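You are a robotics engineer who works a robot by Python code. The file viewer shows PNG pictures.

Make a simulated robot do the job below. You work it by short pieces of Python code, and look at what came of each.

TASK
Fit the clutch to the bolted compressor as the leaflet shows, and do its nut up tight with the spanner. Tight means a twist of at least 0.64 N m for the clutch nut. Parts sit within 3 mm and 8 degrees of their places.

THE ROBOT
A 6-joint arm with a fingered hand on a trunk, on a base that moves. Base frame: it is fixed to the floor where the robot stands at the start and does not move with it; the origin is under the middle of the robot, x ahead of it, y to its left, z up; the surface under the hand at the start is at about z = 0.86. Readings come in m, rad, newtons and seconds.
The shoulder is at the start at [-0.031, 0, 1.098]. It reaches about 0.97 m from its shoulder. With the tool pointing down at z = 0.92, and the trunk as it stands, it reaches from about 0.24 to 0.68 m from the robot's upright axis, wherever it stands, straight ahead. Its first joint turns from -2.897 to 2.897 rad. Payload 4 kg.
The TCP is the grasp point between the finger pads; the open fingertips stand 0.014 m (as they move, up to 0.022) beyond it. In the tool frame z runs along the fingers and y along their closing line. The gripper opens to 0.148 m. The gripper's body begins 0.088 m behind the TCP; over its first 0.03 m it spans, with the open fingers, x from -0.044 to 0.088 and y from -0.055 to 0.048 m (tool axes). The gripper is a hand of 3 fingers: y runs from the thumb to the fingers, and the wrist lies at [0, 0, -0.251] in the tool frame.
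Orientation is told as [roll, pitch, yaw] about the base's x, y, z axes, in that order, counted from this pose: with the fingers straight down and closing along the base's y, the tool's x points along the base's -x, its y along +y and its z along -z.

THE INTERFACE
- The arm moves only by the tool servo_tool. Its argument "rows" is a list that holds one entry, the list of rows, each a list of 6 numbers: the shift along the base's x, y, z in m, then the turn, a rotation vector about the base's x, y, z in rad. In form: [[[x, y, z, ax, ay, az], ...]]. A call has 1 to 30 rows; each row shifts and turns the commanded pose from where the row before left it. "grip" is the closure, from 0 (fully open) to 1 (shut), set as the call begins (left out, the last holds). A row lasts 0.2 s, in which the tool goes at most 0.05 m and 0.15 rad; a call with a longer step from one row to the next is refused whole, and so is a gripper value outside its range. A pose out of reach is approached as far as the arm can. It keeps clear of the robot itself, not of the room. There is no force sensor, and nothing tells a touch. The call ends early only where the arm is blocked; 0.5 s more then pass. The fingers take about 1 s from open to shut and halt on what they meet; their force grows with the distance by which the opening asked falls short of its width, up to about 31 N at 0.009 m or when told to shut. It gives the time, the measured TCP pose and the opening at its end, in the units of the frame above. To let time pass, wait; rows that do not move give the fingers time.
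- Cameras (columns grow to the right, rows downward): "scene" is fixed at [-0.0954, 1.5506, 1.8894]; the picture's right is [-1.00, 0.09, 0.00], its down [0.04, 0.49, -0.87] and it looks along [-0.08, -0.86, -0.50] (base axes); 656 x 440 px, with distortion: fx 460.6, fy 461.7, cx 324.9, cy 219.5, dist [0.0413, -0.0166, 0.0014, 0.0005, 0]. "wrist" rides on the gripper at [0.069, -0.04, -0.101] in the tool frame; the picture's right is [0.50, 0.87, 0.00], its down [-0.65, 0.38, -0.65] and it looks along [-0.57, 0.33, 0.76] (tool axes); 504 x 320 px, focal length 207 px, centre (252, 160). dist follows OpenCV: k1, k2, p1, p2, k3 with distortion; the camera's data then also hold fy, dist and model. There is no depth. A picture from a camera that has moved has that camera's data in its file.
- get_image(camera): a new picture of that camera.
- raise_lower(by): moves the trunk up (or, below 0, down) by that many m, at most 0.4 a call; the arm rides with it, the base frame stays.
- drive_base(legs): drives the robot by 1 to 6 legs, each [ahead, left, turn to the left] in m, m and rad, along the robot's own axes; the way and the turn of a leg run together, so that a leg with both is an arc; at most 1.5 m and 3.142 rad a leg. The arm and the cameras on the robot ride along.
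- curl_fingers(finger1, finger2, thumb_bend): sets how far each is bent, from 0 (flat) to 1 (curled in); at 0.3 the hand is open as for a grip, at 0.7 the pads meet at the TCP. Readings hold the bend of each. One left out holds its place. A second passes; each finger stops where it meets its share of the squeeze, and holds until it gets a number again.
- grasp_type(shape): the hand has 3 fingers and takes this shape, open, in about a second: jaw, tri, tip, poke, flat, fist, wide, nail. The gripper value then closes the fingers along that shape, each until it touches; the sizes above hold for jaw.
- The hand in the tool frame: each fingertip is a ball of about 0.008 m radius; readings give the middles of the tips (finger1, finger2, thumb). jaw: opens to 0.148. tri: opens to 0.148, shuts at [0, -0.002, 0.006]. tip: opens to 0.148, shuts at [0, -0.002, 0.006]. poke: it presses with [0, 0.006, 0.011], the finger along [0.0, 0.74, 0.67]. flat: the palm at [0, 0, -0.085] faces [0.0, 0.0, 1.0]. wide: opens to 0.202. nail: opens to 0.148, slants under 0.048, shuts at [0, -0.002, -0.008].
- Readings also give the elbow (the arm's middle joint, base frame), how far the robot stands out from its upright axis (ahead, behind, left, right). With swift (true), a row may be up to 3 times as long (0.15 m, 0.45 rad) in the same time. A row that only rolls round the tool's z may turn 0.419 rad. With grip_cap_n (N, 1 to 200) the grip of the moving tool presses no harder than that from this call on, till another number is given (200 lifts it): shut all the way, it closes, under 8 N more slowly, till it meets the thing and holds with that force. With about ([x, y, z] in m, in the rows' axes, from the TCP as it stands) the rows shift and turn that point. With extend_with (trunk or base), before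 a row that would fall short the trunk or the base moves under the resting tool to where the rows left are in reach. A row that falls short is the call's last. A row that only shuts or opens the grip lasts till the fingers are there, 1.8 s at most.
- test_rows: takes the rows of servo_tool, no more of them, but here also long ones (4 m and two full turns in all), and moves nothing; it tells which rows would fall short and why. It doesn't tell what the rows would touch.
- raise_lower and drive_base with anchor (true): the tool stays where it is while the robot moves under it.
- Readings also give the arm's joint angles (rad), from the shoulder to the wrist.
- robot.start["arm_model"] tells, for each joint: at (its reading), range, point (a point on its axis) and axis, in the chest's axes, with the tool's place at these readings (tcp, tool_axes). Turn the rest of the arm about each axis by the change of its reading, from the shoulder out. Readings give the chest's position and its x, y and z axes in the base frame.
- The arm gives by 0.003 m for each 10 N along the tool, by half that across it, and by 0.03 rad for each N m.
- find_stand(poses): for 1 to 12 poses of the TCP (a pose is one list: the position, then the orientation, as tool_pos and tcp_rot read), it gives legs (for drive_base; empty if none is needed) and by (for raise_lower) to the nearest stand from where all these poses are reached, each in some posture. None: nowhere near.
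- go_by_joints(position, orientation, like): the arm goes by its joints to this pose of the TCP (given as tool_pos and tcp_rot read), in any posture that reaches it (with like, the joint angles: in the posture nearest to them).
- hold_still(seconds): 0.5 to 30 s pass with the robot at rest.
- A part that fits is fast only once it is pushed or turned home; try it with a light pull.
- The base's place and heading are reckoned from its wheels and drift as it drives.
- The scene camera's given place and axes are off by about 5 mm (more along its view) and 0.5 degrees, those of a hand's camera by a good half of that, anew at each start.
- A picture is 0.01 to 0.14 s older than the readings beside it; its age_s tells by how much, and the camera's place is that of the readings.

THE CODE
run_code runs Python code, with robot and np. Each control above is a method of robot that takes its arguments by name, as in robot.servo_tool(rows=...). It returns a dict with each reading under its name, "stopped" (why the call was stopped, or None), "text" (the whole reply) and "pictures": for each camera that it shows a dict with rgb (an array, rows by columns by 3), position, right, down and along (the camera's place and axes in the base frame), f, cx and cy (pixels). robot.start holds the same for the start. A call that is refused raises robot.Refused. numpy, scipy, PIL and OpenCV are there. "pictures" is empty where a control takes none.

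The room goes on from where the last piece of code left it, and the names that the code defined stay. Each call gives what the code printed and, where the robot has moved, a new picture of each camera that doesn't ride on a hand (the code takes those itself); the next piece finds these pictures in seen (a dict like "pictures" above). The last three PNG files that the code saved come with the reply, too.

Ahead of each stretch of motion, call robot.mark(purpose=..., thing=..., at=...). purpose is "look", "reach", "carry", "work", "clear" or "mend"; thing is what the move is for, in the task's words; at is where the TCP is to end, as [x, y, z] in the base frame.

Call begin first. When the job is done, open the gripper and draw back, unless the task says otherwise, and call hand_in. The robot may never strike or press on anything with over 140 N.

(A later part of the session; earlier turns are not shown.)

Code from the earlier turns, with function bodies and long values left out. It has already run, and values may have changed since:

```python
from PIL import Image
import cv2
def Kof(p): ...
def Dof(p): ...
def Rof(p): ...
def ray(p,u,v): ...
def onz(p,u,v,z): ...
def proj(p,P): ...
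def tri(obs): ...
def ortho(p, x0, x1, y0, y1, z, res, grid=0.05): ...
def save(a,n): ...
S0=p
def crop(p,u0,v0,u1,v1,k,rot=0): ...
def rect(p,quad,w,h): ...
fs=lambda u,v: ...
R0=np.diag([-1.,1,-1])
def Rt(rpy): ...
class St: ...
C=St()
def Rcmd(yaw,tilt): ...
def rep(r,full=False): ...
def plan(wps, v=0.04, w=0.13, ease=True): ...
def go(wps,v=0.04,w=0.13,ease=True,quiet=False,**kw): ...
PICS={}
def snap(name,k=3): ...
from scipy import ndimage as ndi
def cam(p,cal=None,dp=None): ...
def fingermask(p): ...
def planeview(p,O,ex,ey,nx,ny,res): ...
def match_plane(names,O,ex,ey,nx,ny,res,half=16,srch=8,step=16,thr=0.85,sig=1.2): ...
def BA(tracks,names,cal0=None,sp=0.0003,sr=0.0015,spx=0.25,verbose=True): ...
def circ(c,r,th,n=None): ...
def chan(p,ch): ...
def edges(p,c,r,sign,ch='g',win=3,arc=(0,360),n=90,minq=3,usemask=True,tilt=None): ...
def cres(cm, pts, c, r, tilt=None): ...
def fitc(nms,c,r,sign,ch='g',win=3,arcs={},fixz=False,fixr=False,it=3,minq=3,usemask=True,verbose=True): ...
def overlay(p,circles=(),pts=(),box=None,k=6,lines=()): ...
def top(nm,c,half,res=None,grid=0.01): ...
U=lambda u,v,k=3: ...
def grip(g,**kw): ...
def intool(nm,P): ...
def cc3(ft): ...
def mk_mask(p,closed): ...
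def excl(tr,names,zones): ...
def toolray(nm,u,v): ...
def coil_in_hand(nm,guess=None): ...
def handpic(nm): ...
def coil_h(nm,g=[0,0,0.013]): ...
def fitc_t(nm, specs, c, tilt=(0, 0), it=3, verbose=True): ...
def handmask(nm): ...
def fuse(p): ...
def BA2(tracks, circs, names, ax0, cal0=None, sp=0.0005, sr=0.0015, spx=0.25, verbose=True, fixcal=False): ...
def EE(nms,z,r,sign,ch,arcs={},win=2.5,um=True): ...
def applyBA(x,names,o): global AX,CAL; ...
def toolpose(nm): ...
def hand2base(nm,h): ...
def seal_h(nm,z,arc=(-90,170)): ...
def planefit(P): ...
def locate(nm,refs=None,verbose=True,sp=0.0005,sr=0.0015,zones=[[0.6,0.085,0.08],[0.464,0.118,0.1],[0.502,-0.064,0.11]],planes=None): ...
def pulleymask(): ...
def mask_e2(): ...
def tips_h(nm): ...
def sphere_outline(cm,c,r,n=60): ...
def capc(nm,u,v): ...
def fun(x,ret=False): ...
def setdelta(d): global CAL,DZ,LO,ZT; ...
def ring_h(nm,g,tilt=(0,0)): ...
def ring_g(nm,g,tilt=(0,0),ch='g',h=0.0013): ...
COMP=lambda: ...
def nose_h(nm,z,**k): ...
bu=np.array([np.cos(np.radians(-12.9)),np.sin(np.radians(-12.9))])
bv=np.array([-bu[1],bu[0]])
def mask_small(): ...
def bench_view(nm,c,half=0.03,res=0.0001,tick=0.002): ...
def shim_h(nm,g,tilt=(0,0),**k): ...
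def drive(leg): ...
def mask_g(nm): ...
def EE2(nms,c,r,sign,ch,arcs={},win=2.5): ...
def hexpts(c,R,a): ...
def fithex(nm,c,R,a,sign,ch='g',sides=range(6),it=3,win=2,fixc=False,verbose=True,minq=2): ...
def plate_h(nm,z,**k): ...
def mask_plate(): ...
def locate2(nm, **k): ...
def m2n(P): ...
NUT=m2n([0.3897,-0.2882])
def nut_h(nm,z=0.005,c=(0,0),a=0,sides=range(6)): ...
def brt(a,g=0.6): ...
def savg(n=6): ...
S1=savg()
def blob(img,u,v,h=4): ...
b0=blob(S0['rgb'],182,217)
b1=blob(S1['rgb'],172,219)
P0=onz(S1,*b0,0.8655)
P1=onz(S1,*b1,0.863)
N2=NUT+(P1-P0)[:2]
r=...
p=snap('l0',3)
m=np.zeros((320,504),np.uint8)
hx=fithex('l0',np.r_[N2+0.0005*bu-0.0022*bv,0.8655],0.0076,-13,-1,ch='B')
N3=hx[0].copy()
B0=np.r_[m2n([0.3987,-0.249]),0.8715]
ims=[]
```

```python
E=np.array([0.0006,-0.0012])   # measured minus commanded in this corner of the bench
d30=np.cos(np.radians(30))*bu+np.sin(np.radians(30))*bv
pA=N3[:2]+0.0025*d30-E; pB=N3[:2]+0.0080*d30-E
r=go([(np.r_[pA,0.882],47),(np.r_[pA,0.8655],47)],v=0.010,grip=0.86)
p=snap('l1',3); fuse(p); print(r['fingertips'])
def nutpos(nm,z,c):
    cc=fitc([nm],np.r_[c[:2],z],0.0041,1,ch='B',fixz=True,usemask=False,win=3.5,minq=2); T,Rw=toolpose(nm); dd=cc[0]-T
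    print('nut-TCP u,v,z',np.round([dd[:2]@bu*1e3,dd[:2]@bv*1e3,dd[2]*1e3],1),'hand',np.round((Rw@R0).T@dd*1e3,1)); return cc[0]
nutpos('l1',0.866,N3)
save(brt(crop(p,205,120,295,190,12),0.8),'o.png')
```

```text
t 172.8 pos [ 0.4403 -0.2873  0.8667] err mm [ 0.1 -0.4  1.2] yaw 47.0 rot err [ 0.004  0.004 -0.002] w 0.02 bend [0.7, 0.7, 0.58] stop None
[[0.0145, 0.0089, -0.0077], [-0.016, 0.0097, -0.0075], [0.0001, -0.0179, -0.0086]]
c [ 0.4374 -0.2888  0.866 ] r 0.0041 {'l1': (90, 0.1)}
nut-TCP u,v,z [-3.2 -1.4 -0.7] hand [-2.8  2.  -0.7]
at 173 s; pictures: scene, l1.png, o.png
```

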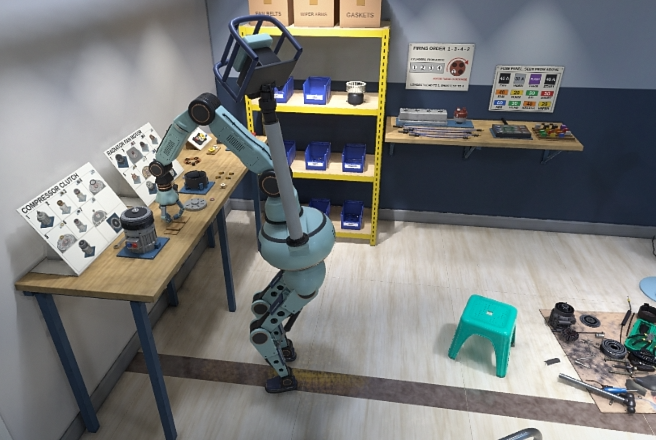

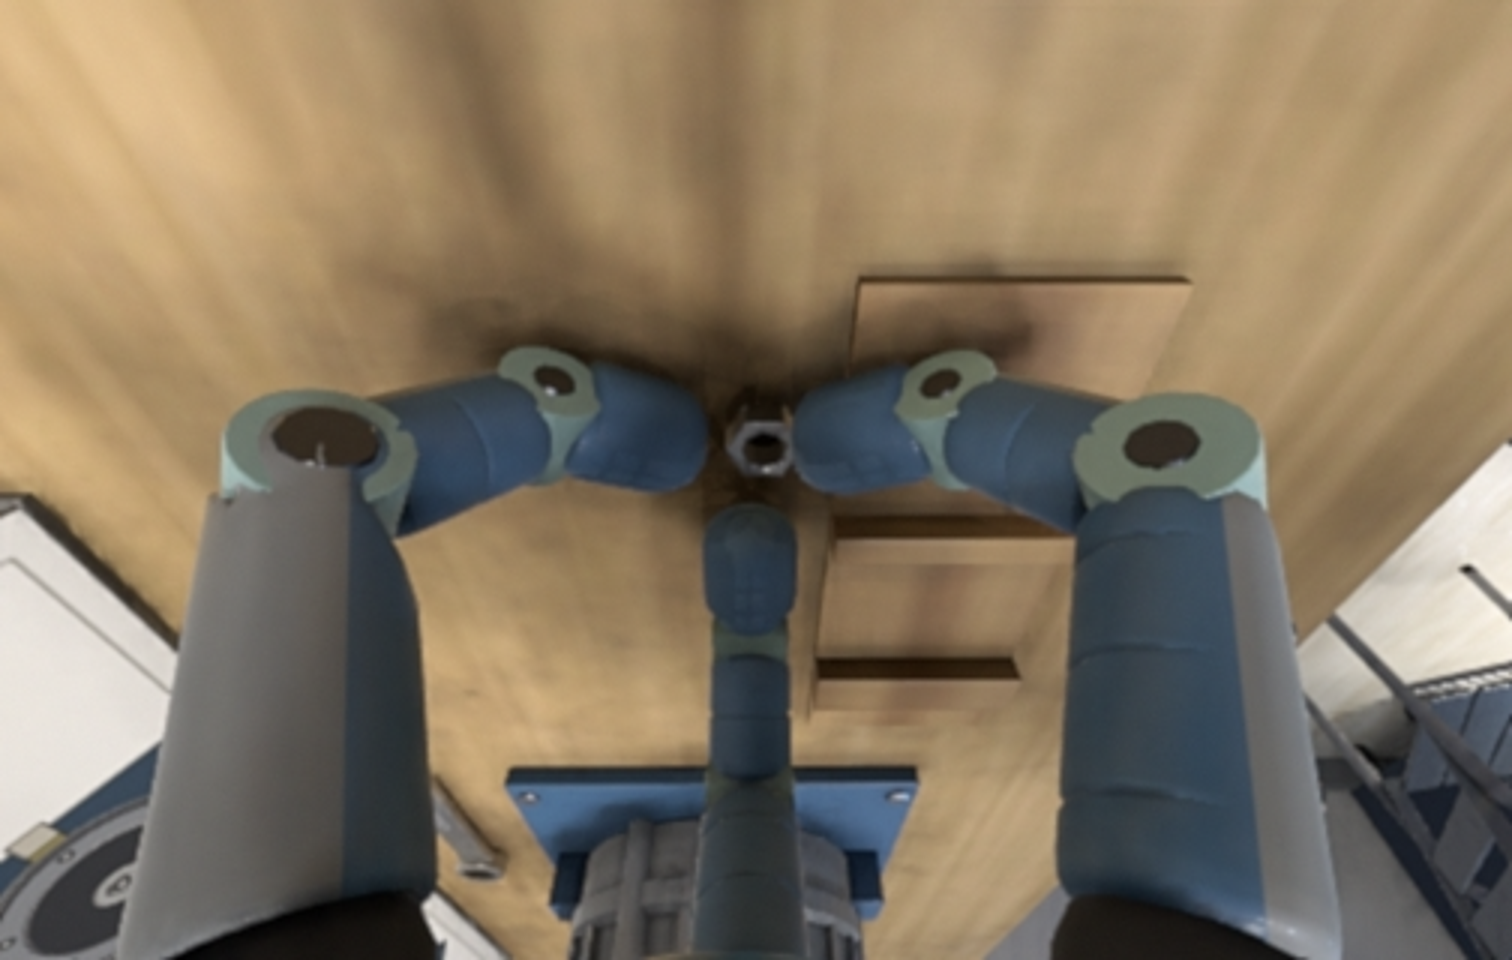

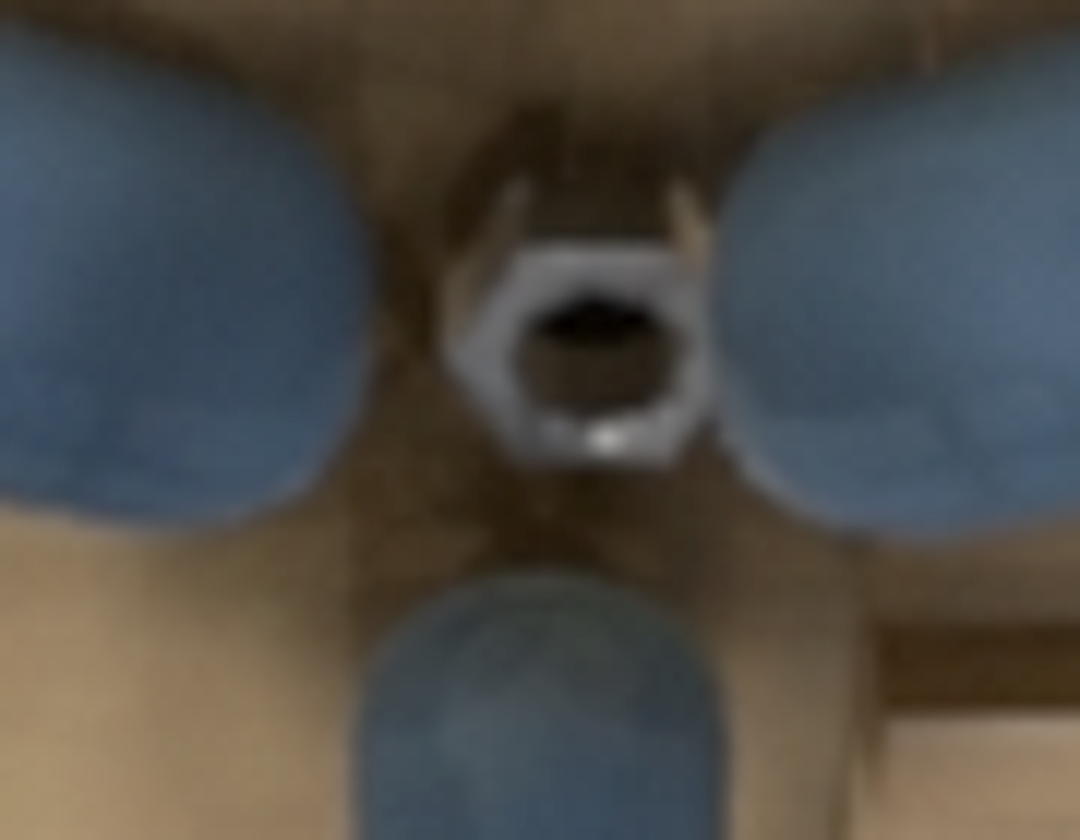

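```python
r=go([(np.r_[pA,0.8618],47),(np.r_[pA+0.0055*d30,0.8615],47),(np.r_[pA+0.0042*d30,0.8582],47)],v=0.002,ease=False)
p=snap('l2',3); fuse(p); print(r['fingertips'],toolpose('l2')[0])
c=nutpos('l2',0.866,N3[:2]+0.004*d30)
save(brt(crop(p,205,120,295,190,12),0.8),'o.png')
```

```text
t 174.7 pos [ 0.4441 -0.2847  0.8601] err mm [-0.1  1.   1.9] yaw 47.0 rot err [ 0.004  0.006 -0.005] w 0.021 bend [0.71, 0.7, 0.58] stop None
[[0.0146, 0.0088, -0.0091], [-0.016, 0.0097, -0.0075], [-0.0005, -0.0178, -0.0082]] [ 0.4445 -0.2865  0.8607]
c [ 0.4409 -0.2878  0.866 ] r 0.0041 {'l2': (90, 0.11)}
nut-TCP u,v,z [-3.2 -2.1  5.3] hand [-3.5  1.7  5.3]
at 175 s; pictures: scene, l2.png, o.png
```

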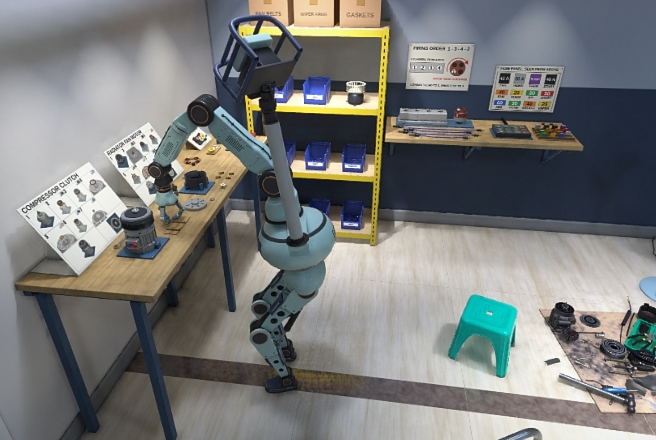

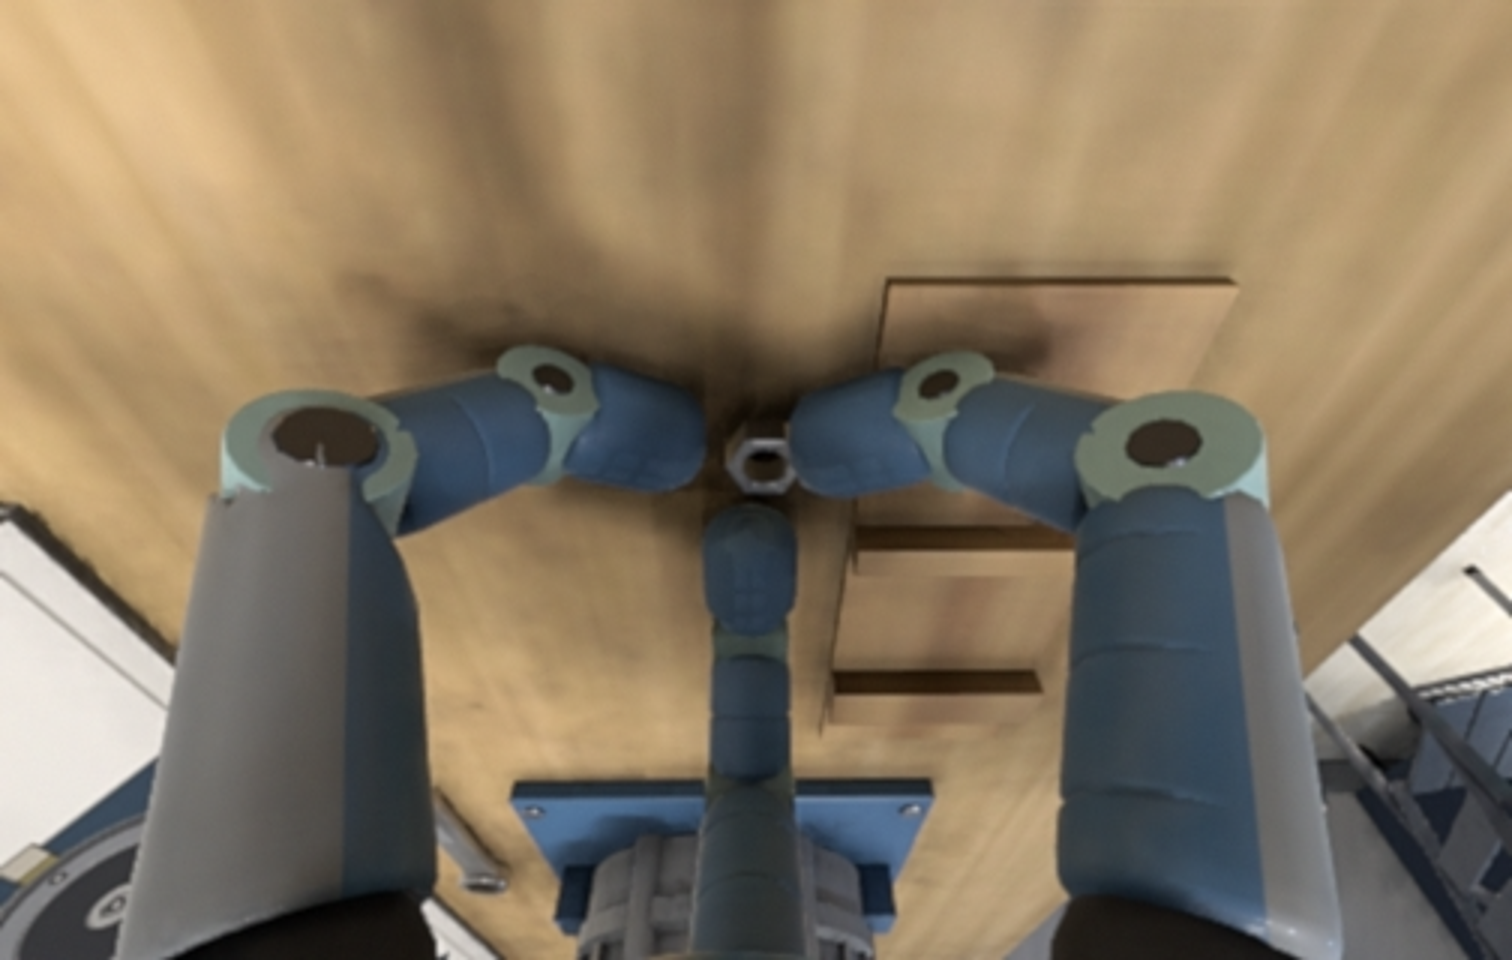

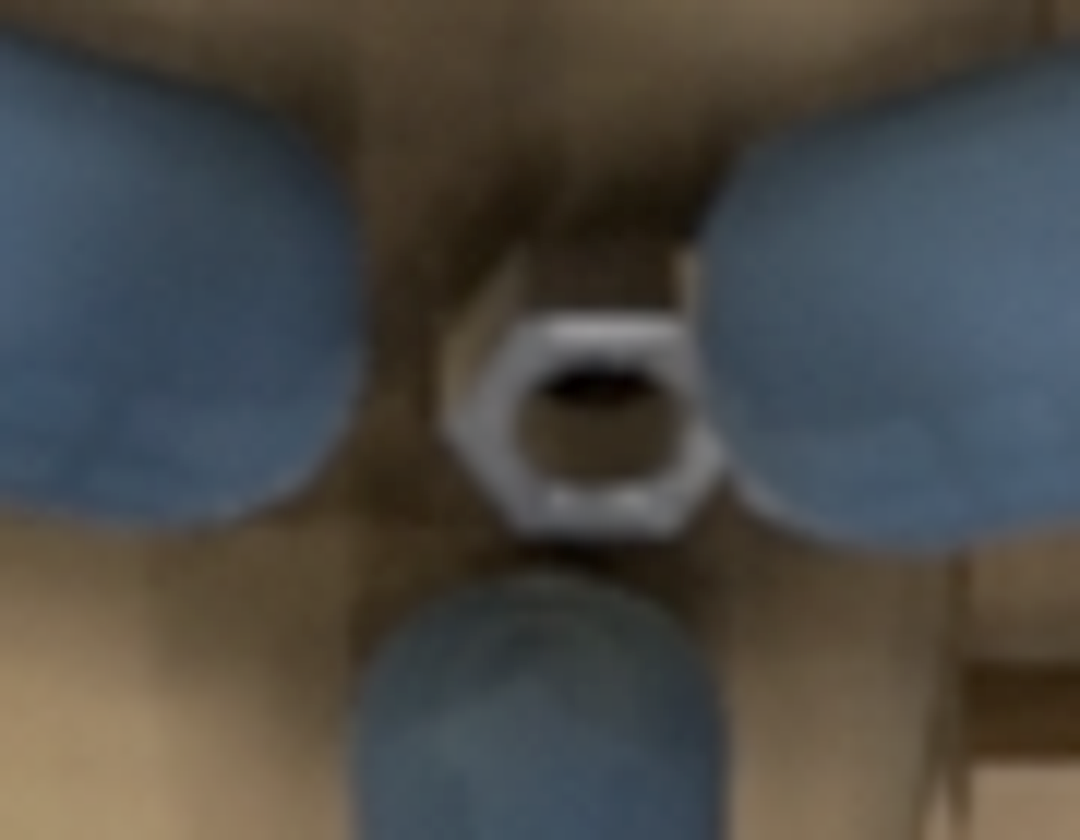

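```python
r=grip(1.0,grip_cap_n=4)
r=go([(np.r_[C.p[:2],0.8565],47)],v=0.001,ease=False)
p=snap('l3',3); fuse(p); print(r['fingertips'],toolpose('l3')[0])
save(np.hstack([brt(crop(PICS[n],228,130,273,180,16)) for n in('j2','l3')]),'o.png')
```

```text
t 175.7 pos [ 0.4448 -0.2867  0.8605] err mm [ 0.6 -1.   2.3] yaw 47.0 rot err [ 0.006  0.004 -0.005] w 0.0111 bend [0.73, 0.73, 0.6] stop None
[[0.0109, 0.0064, -0.0097], [-0.0106, 0.0057, -0.0093], [-0.0001, -0.0126, -0.0089]]
t 176.3 pos [ 0.4445 -0.2867  0.8601] err mm [ 0.3 -1.   3.6] yaw 47.0 rot err [ 0.006  0.004 -0.005] w 0.0115 bend [0.73, 0.73, 0.6] stop None
[[0.0107, 0.0061, -0.0098], [-0.0106, 0.0057, -0.0093], [-0.0001, -0.0126, -0.0089]] [ 0.445  -0.2868  0.8594]
at 176 s; pictures: scene, l3.png, o.png
```

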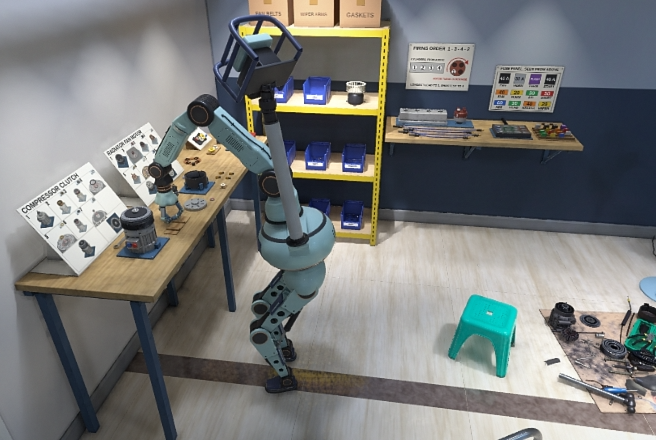

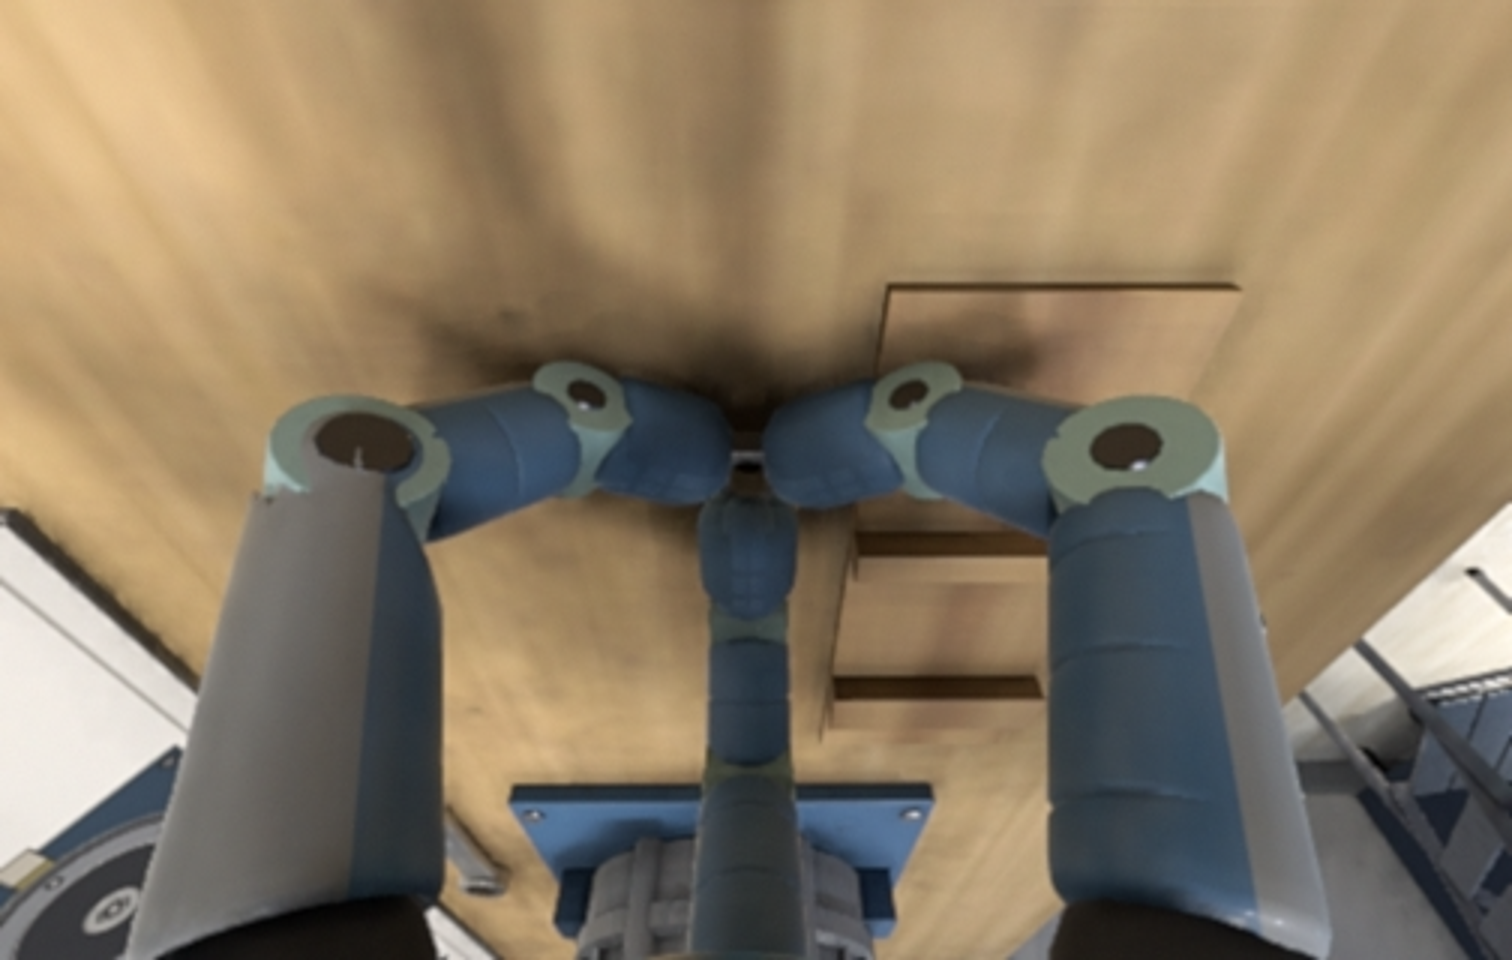

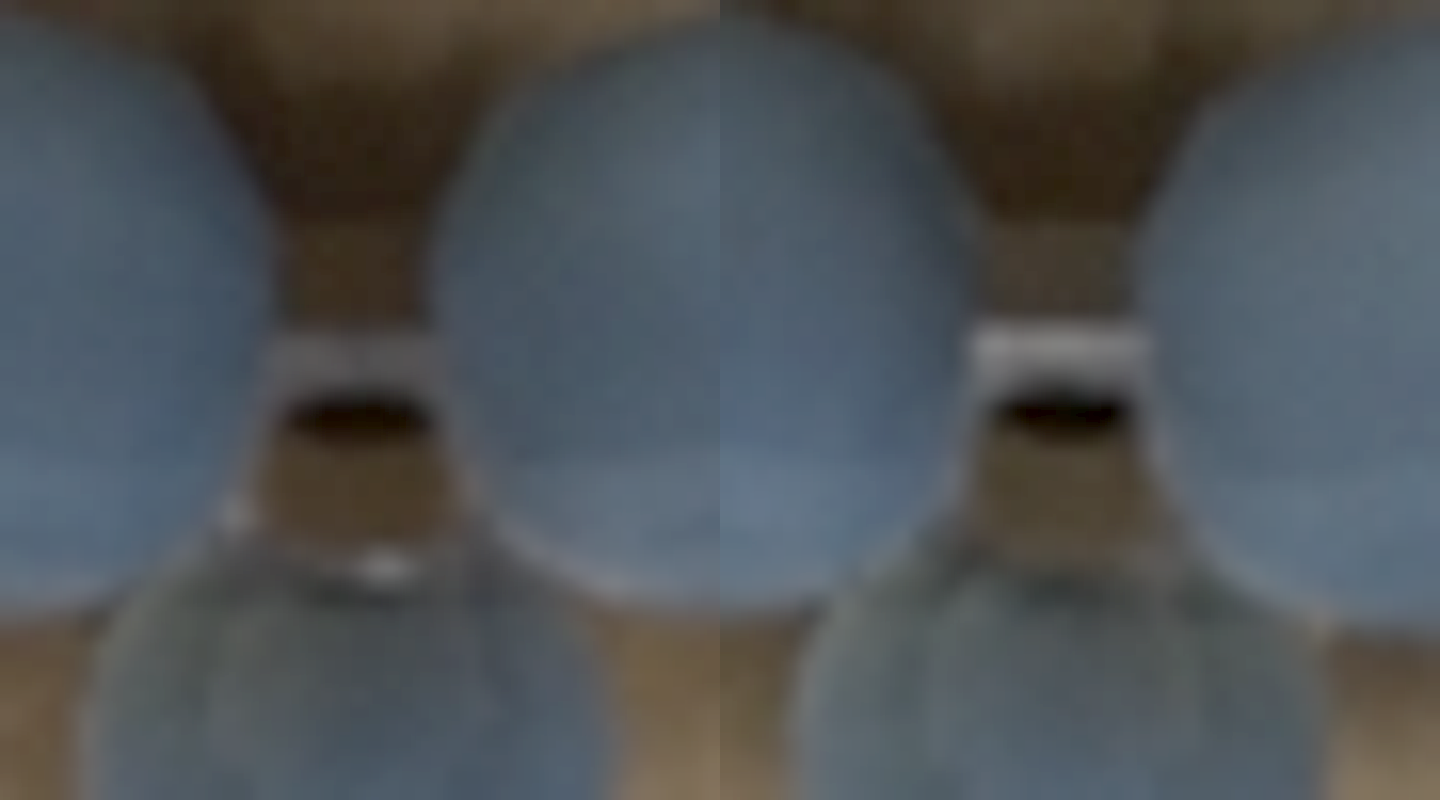

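```python
PB=B0[:2]-0.0215*bu-0.0005*bv; pc_=PB-E+[0.0003,0]
p0=C.p.copy()
r=go([(np.r_[p0[:2],0.866],47),(np.r_[p0[:2]+0.12*(pc_-p0[:2]),0.8765],42),(np.r_[pc_,0.877],17),(np.r_[pc_,0.8705],17)],v=0.022,w=0.14,ease=True)
p=snap('l4',3); fuse(p); print(r['fingertips'],toolpose('l4')[0],PB)
save(np.hstack([brt(crop(PICS[n],228,130,273,180,16)) for n in('l3','l4')]),'o.png')
```

```text
t 178.0 pos [ 0.379  -0.2499  0.8737] err mm [-0.7  0.3  3.2] yaw 17.0 rot err [ 0.     0.002 -0.001] w 0.0116 bend [0.73, 0.74, 0.6] stop None
[[0.0104, 0.005, -0.0096], [-0.01, 0.0051, -0.0097], [0.0001, -0.0126, -0.0096]] [ 0.3796 -0.2506  0.8741] [ 0.38   -0.2514]
at 178 s; pictures: scene, l4.png, o.png
```

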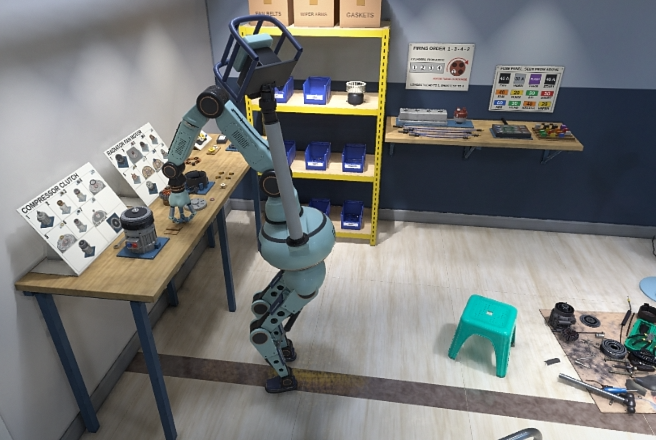

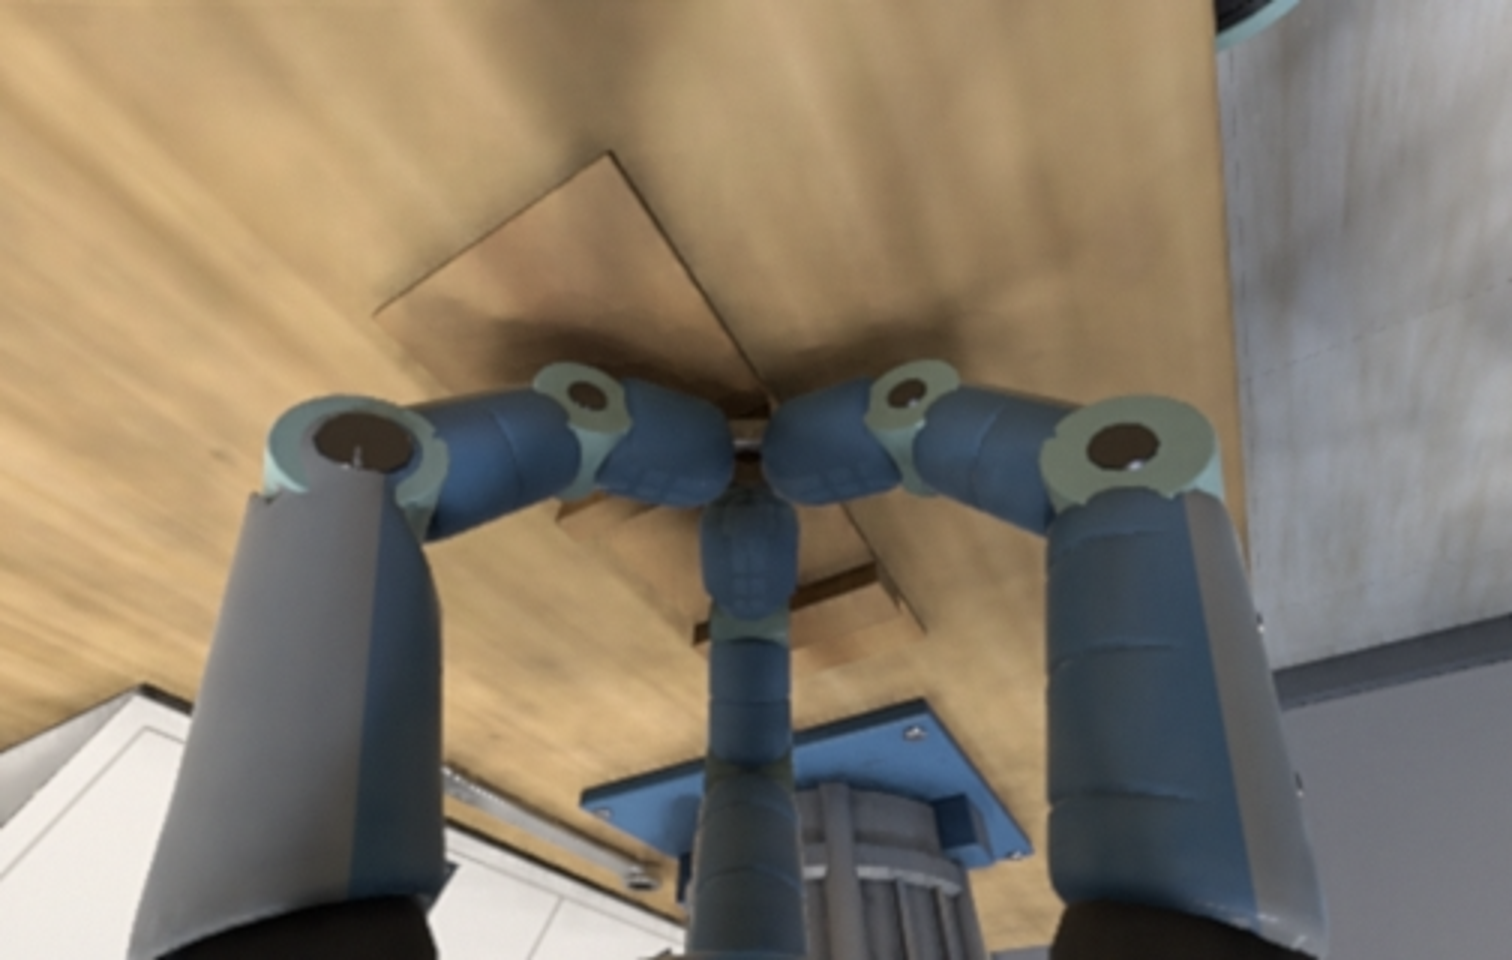

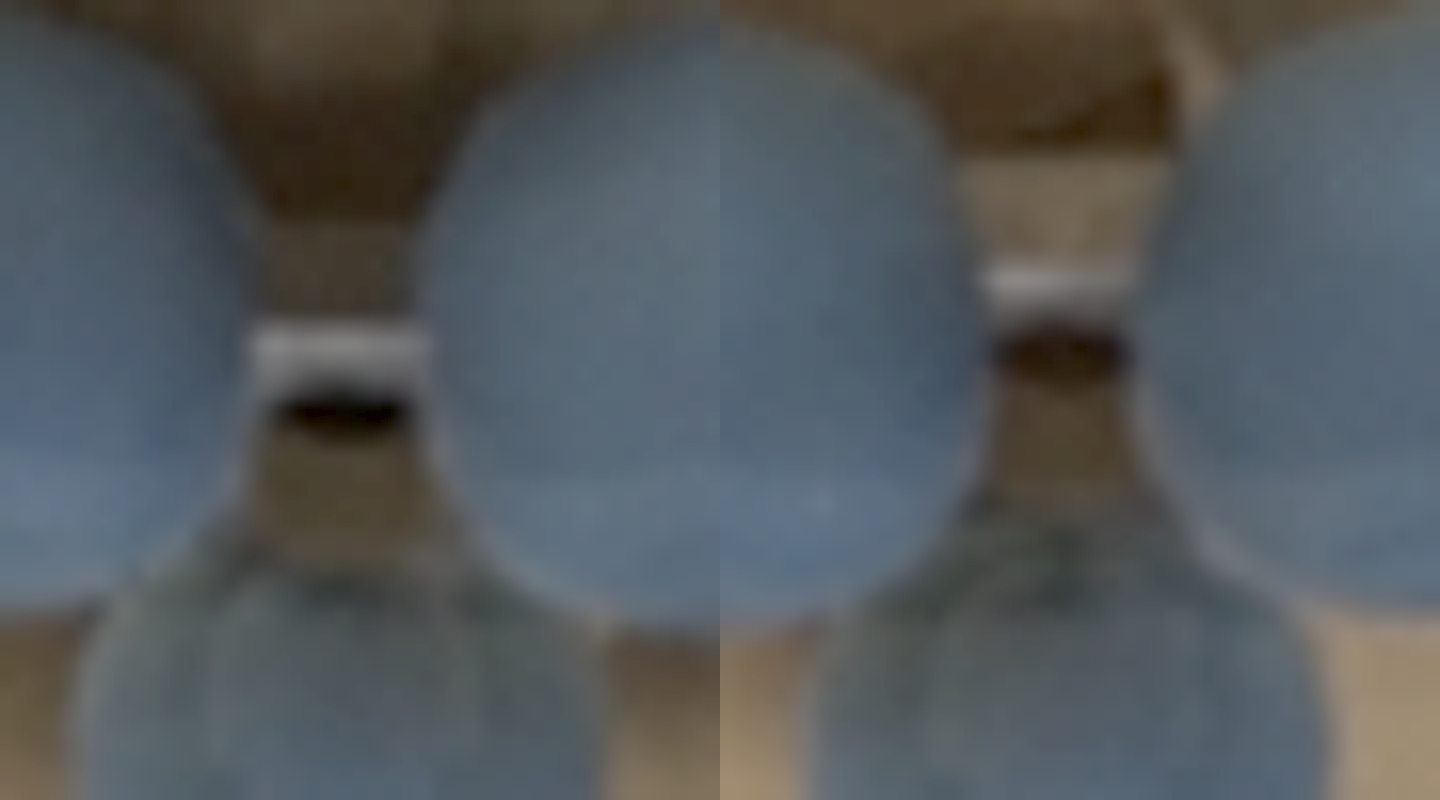

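```python
p=PICS['l4']; mm=mask_small(); p['mask']=mm
print(locate2('l4',sp=0.0008,sr=0.004)[0])
def barlines(z0=0.8635,z1=0.871):
    c=[B0[:2]+a*bu+b*bv for a,b in((-0.027,-0.0045),(0.0275,-0.0045),(0.0275,0.0035),(-0.027,0.0035),(-0.027,-0.0045))]
    return [np.array([np.r_[q,z1] for q in c]),np.array([np.r_[q,z0] for q in c])]
T,Rw=toolpose('l4')
nc=onz(cam(p),228+(1060-720)/16-.5,130+421/16-.5,0.8773); print(nc,(nc[:2]-B0[:2])@bu,(nc[:2]-B0[:2])@bv,(Rw@R0).T@(nc-T))
save(brt(overlay(p,[],[],(175,110,300,185),11,lines=barlines()+[hexpts(nc,0.0075,17),hexpts(nc-[0,0,0.0063],0.0075,17)]),0.8),'o.png')
```

```text
l4 n 21 med 0.22 dp [ 0.92 -1.16  0.27 -1.1   1.19  1.75] sd [0.54 0.4  0.52 3.59 2.73 2.27] TCP [ 0.3773 -0.2447  0.8743] -cmd [ 0.79 -1.62  3.84]
[ 0.3805 -0.2518  0.8743]
[ 0.3808 -0.2516  0.8773] -0.020731147999888754 -0.0005391231666566316 [0.0003 0.0001 0.003 ]
at 178 s; pictures: o.png
```

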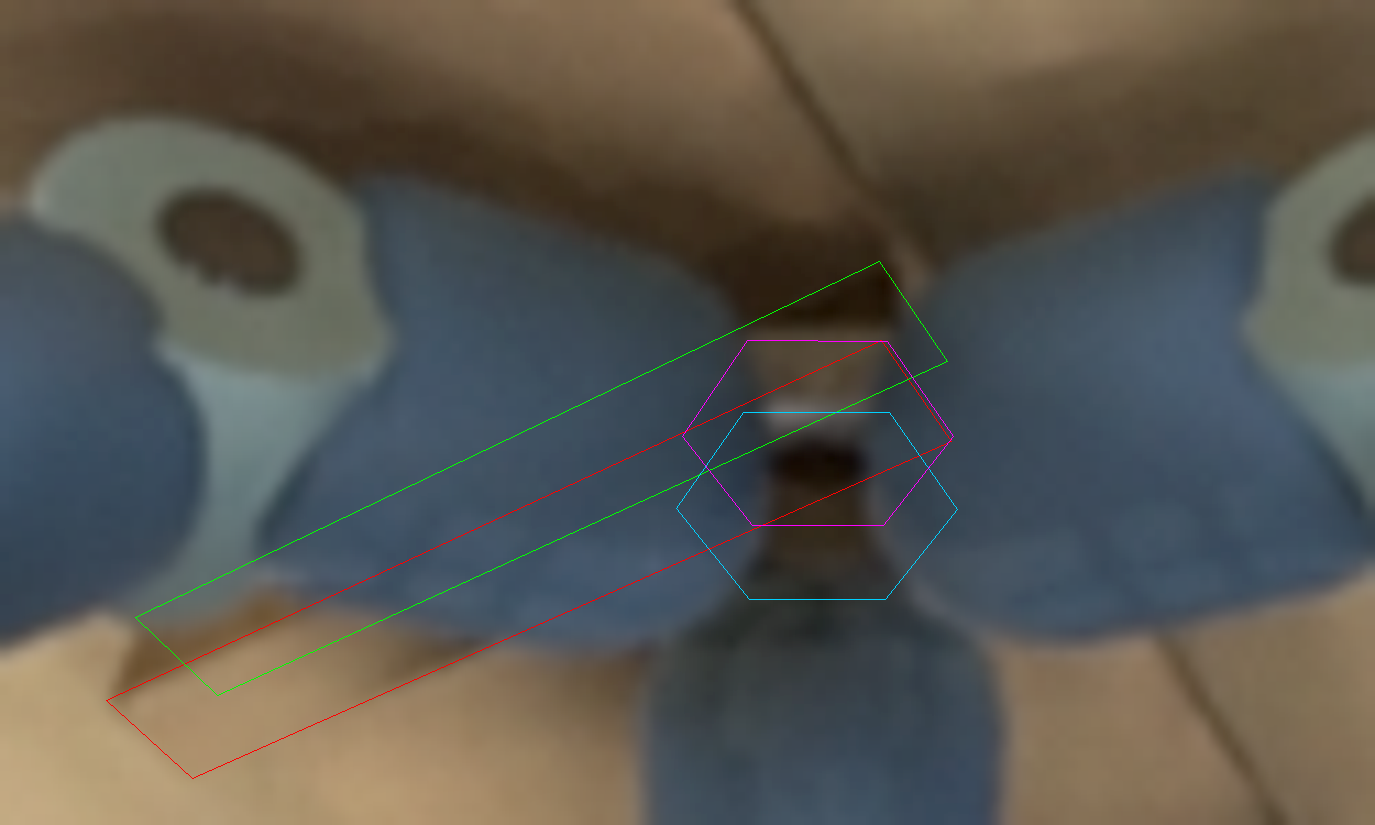

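```python
r=go([(np.r_[pc_,0.8728],17)],v=0.003,ease=False,grip=0.875)
p=snap('l5',3); fuse(p); print(r['fingertips'],toolpose('l5')[0])
c=nutpos('l5',0.8773,nc)
save(brt(crop(p,205,120,295,190,12),0.8),'o.png')
```

```text
t 178.7 pos [ 0.3795 -0.2506  0.8721] err mm [-0.2 -0.4 -0.7] yaw 17.0 rot err [-0.002  0.    -0.002] w 0.0165 bend [0.72, 0.72, 0.59] stop None
[[0.0124, 0.007, -0.0097], [-0.0119, 0.0076, -0.0095], [0.0003, -0.0151, -0.0101]] [ 0.3794 -0.2509  0.873 ]
c [ 0.3791 -0.2512  0.8773] r 0.0039 {'l5': (90, 0.29)}
nut-TCP u,v,z [-0.2 -0.4  4.3] hand [-0.3 -0.2  4.3]
at 179 s; pictures: scene, l5.png, o.png
```

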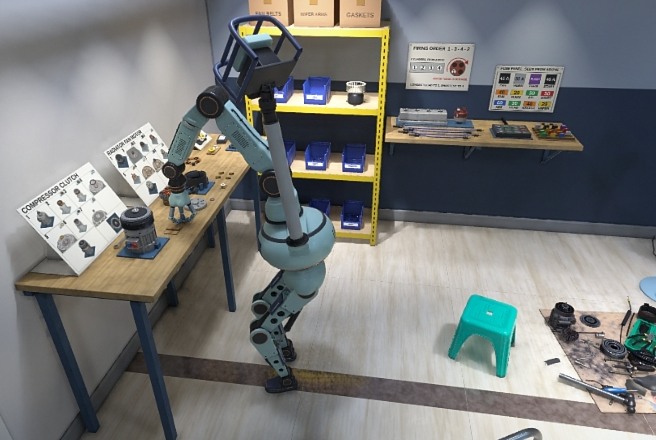

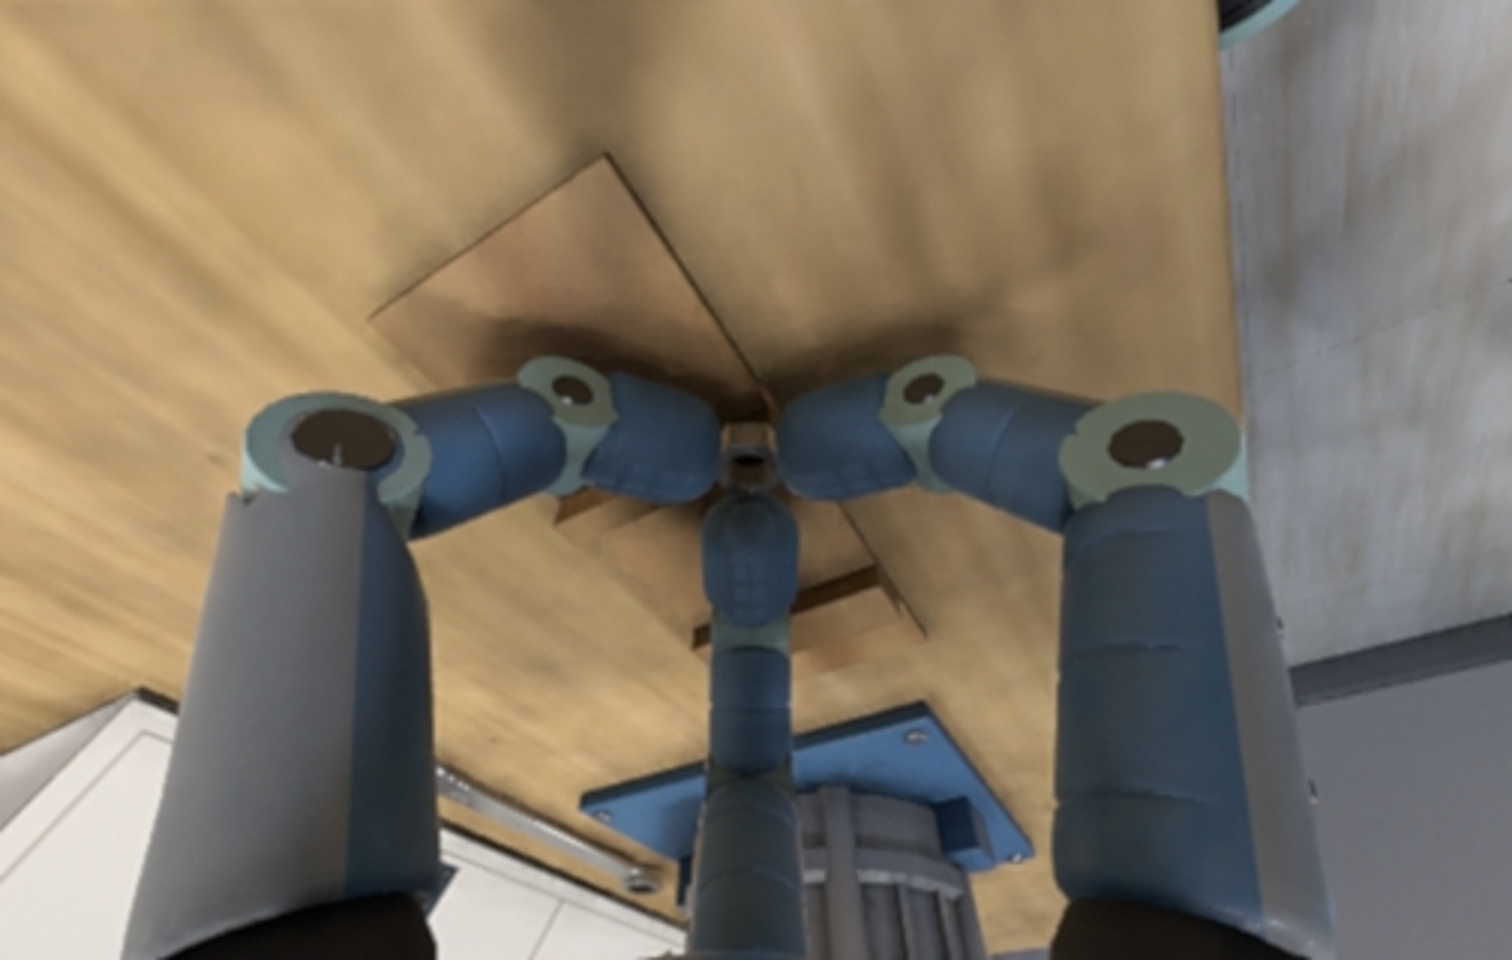

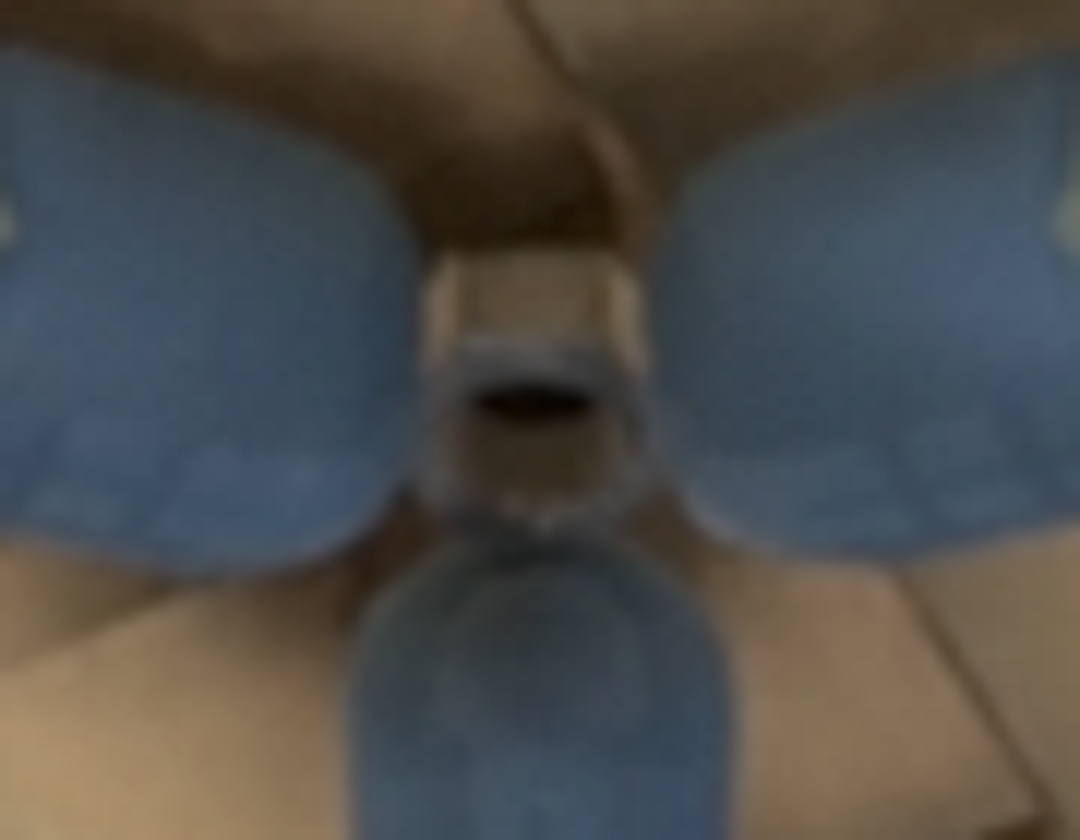

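```python
r=go([(np.r_[pc_,0.8658],17)],v=0.003,ease=False)
r=grip(1.0,grip_cap_n=4)
p=snap('l6',3); fuse(p); print(r['fingertips'],toolpose('l6')[0])
r=go([(np.r_[pc_,0.871],17)],v=0.003,ease=False)
p=snap('l7',0); fuse(p); print(r['fingertips'],toolpose('l7')[0])
r=robot.hold_still(seconds=1.5); rep(r)
p=snap('l8',0); fuse(p); print(r['fingertips'],toolpose('l8')[0])
save(np.hstack([brt(crop(PICS[n],233,130,268,180,14)) for n in('l6','l7','l8')]),'o.png')
```

```text
t 179.7 pos [ 0.38   -0.2499  0.8659] err mm [0.3 0.3 0.1] yaw 17.0 rot err [-0.     0.001  0.   ] w 0.0179 bend [0.71, 0.71, 0.59] stop None
t 180.6 pos [ 0.3797 -0.25    0.866 ] err mm [-0.   0.2  0.2] yaw 17.0 rot err [-0.     0.001  0.   ] w 0.0098 bend [0.72, 0.72, 0.61] stop None
[[0.0112, 0.0057, -0.0078], [-0.0099, 0.0078, -0.0082], [-0.0009, -0.0112, -0.0079]]
[[0.0112, 0.0057, -0.0078], [-0.0099, 0.0078, -0.0082], [-0.0009, -0.0112, -0.0079]] [ 0.3797 -0.2509  0.8656]
t 181.4 pos [ 0.3784 -0.2501  0.8715] err mm [-1.3  0.1  0.5] yaw 17.0 rot err [-0.     0.001  0.   ] w 0.0099 bend [0.73, 0.72, 0.61] stop None
[[0.0112, 0.0057, -0.0078], [-0.0109, 0.0064, -0.0078], [0.0002, -0.0121, -0.0087]] [ 0.3788 -0.2502  0.8718]
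t 182.9 pos [ 0.3784 -0.2501  0.8713] err mm [-1.3  0.1  0.3] yaw 17.0 rot err [-0.     0.001  0.   ] w 0.01 bend [0.73, 0.72, 0.61] stop None
[[0.0112, 0.0057, -0.0078], [-0.0109, 0.0064, -0.0078], [0.0002, -0.0121, -0.0087]] [ 0.3788 -0.2502  0.8716]
at 183 s; pictures: scene, l6.png, o.png
```

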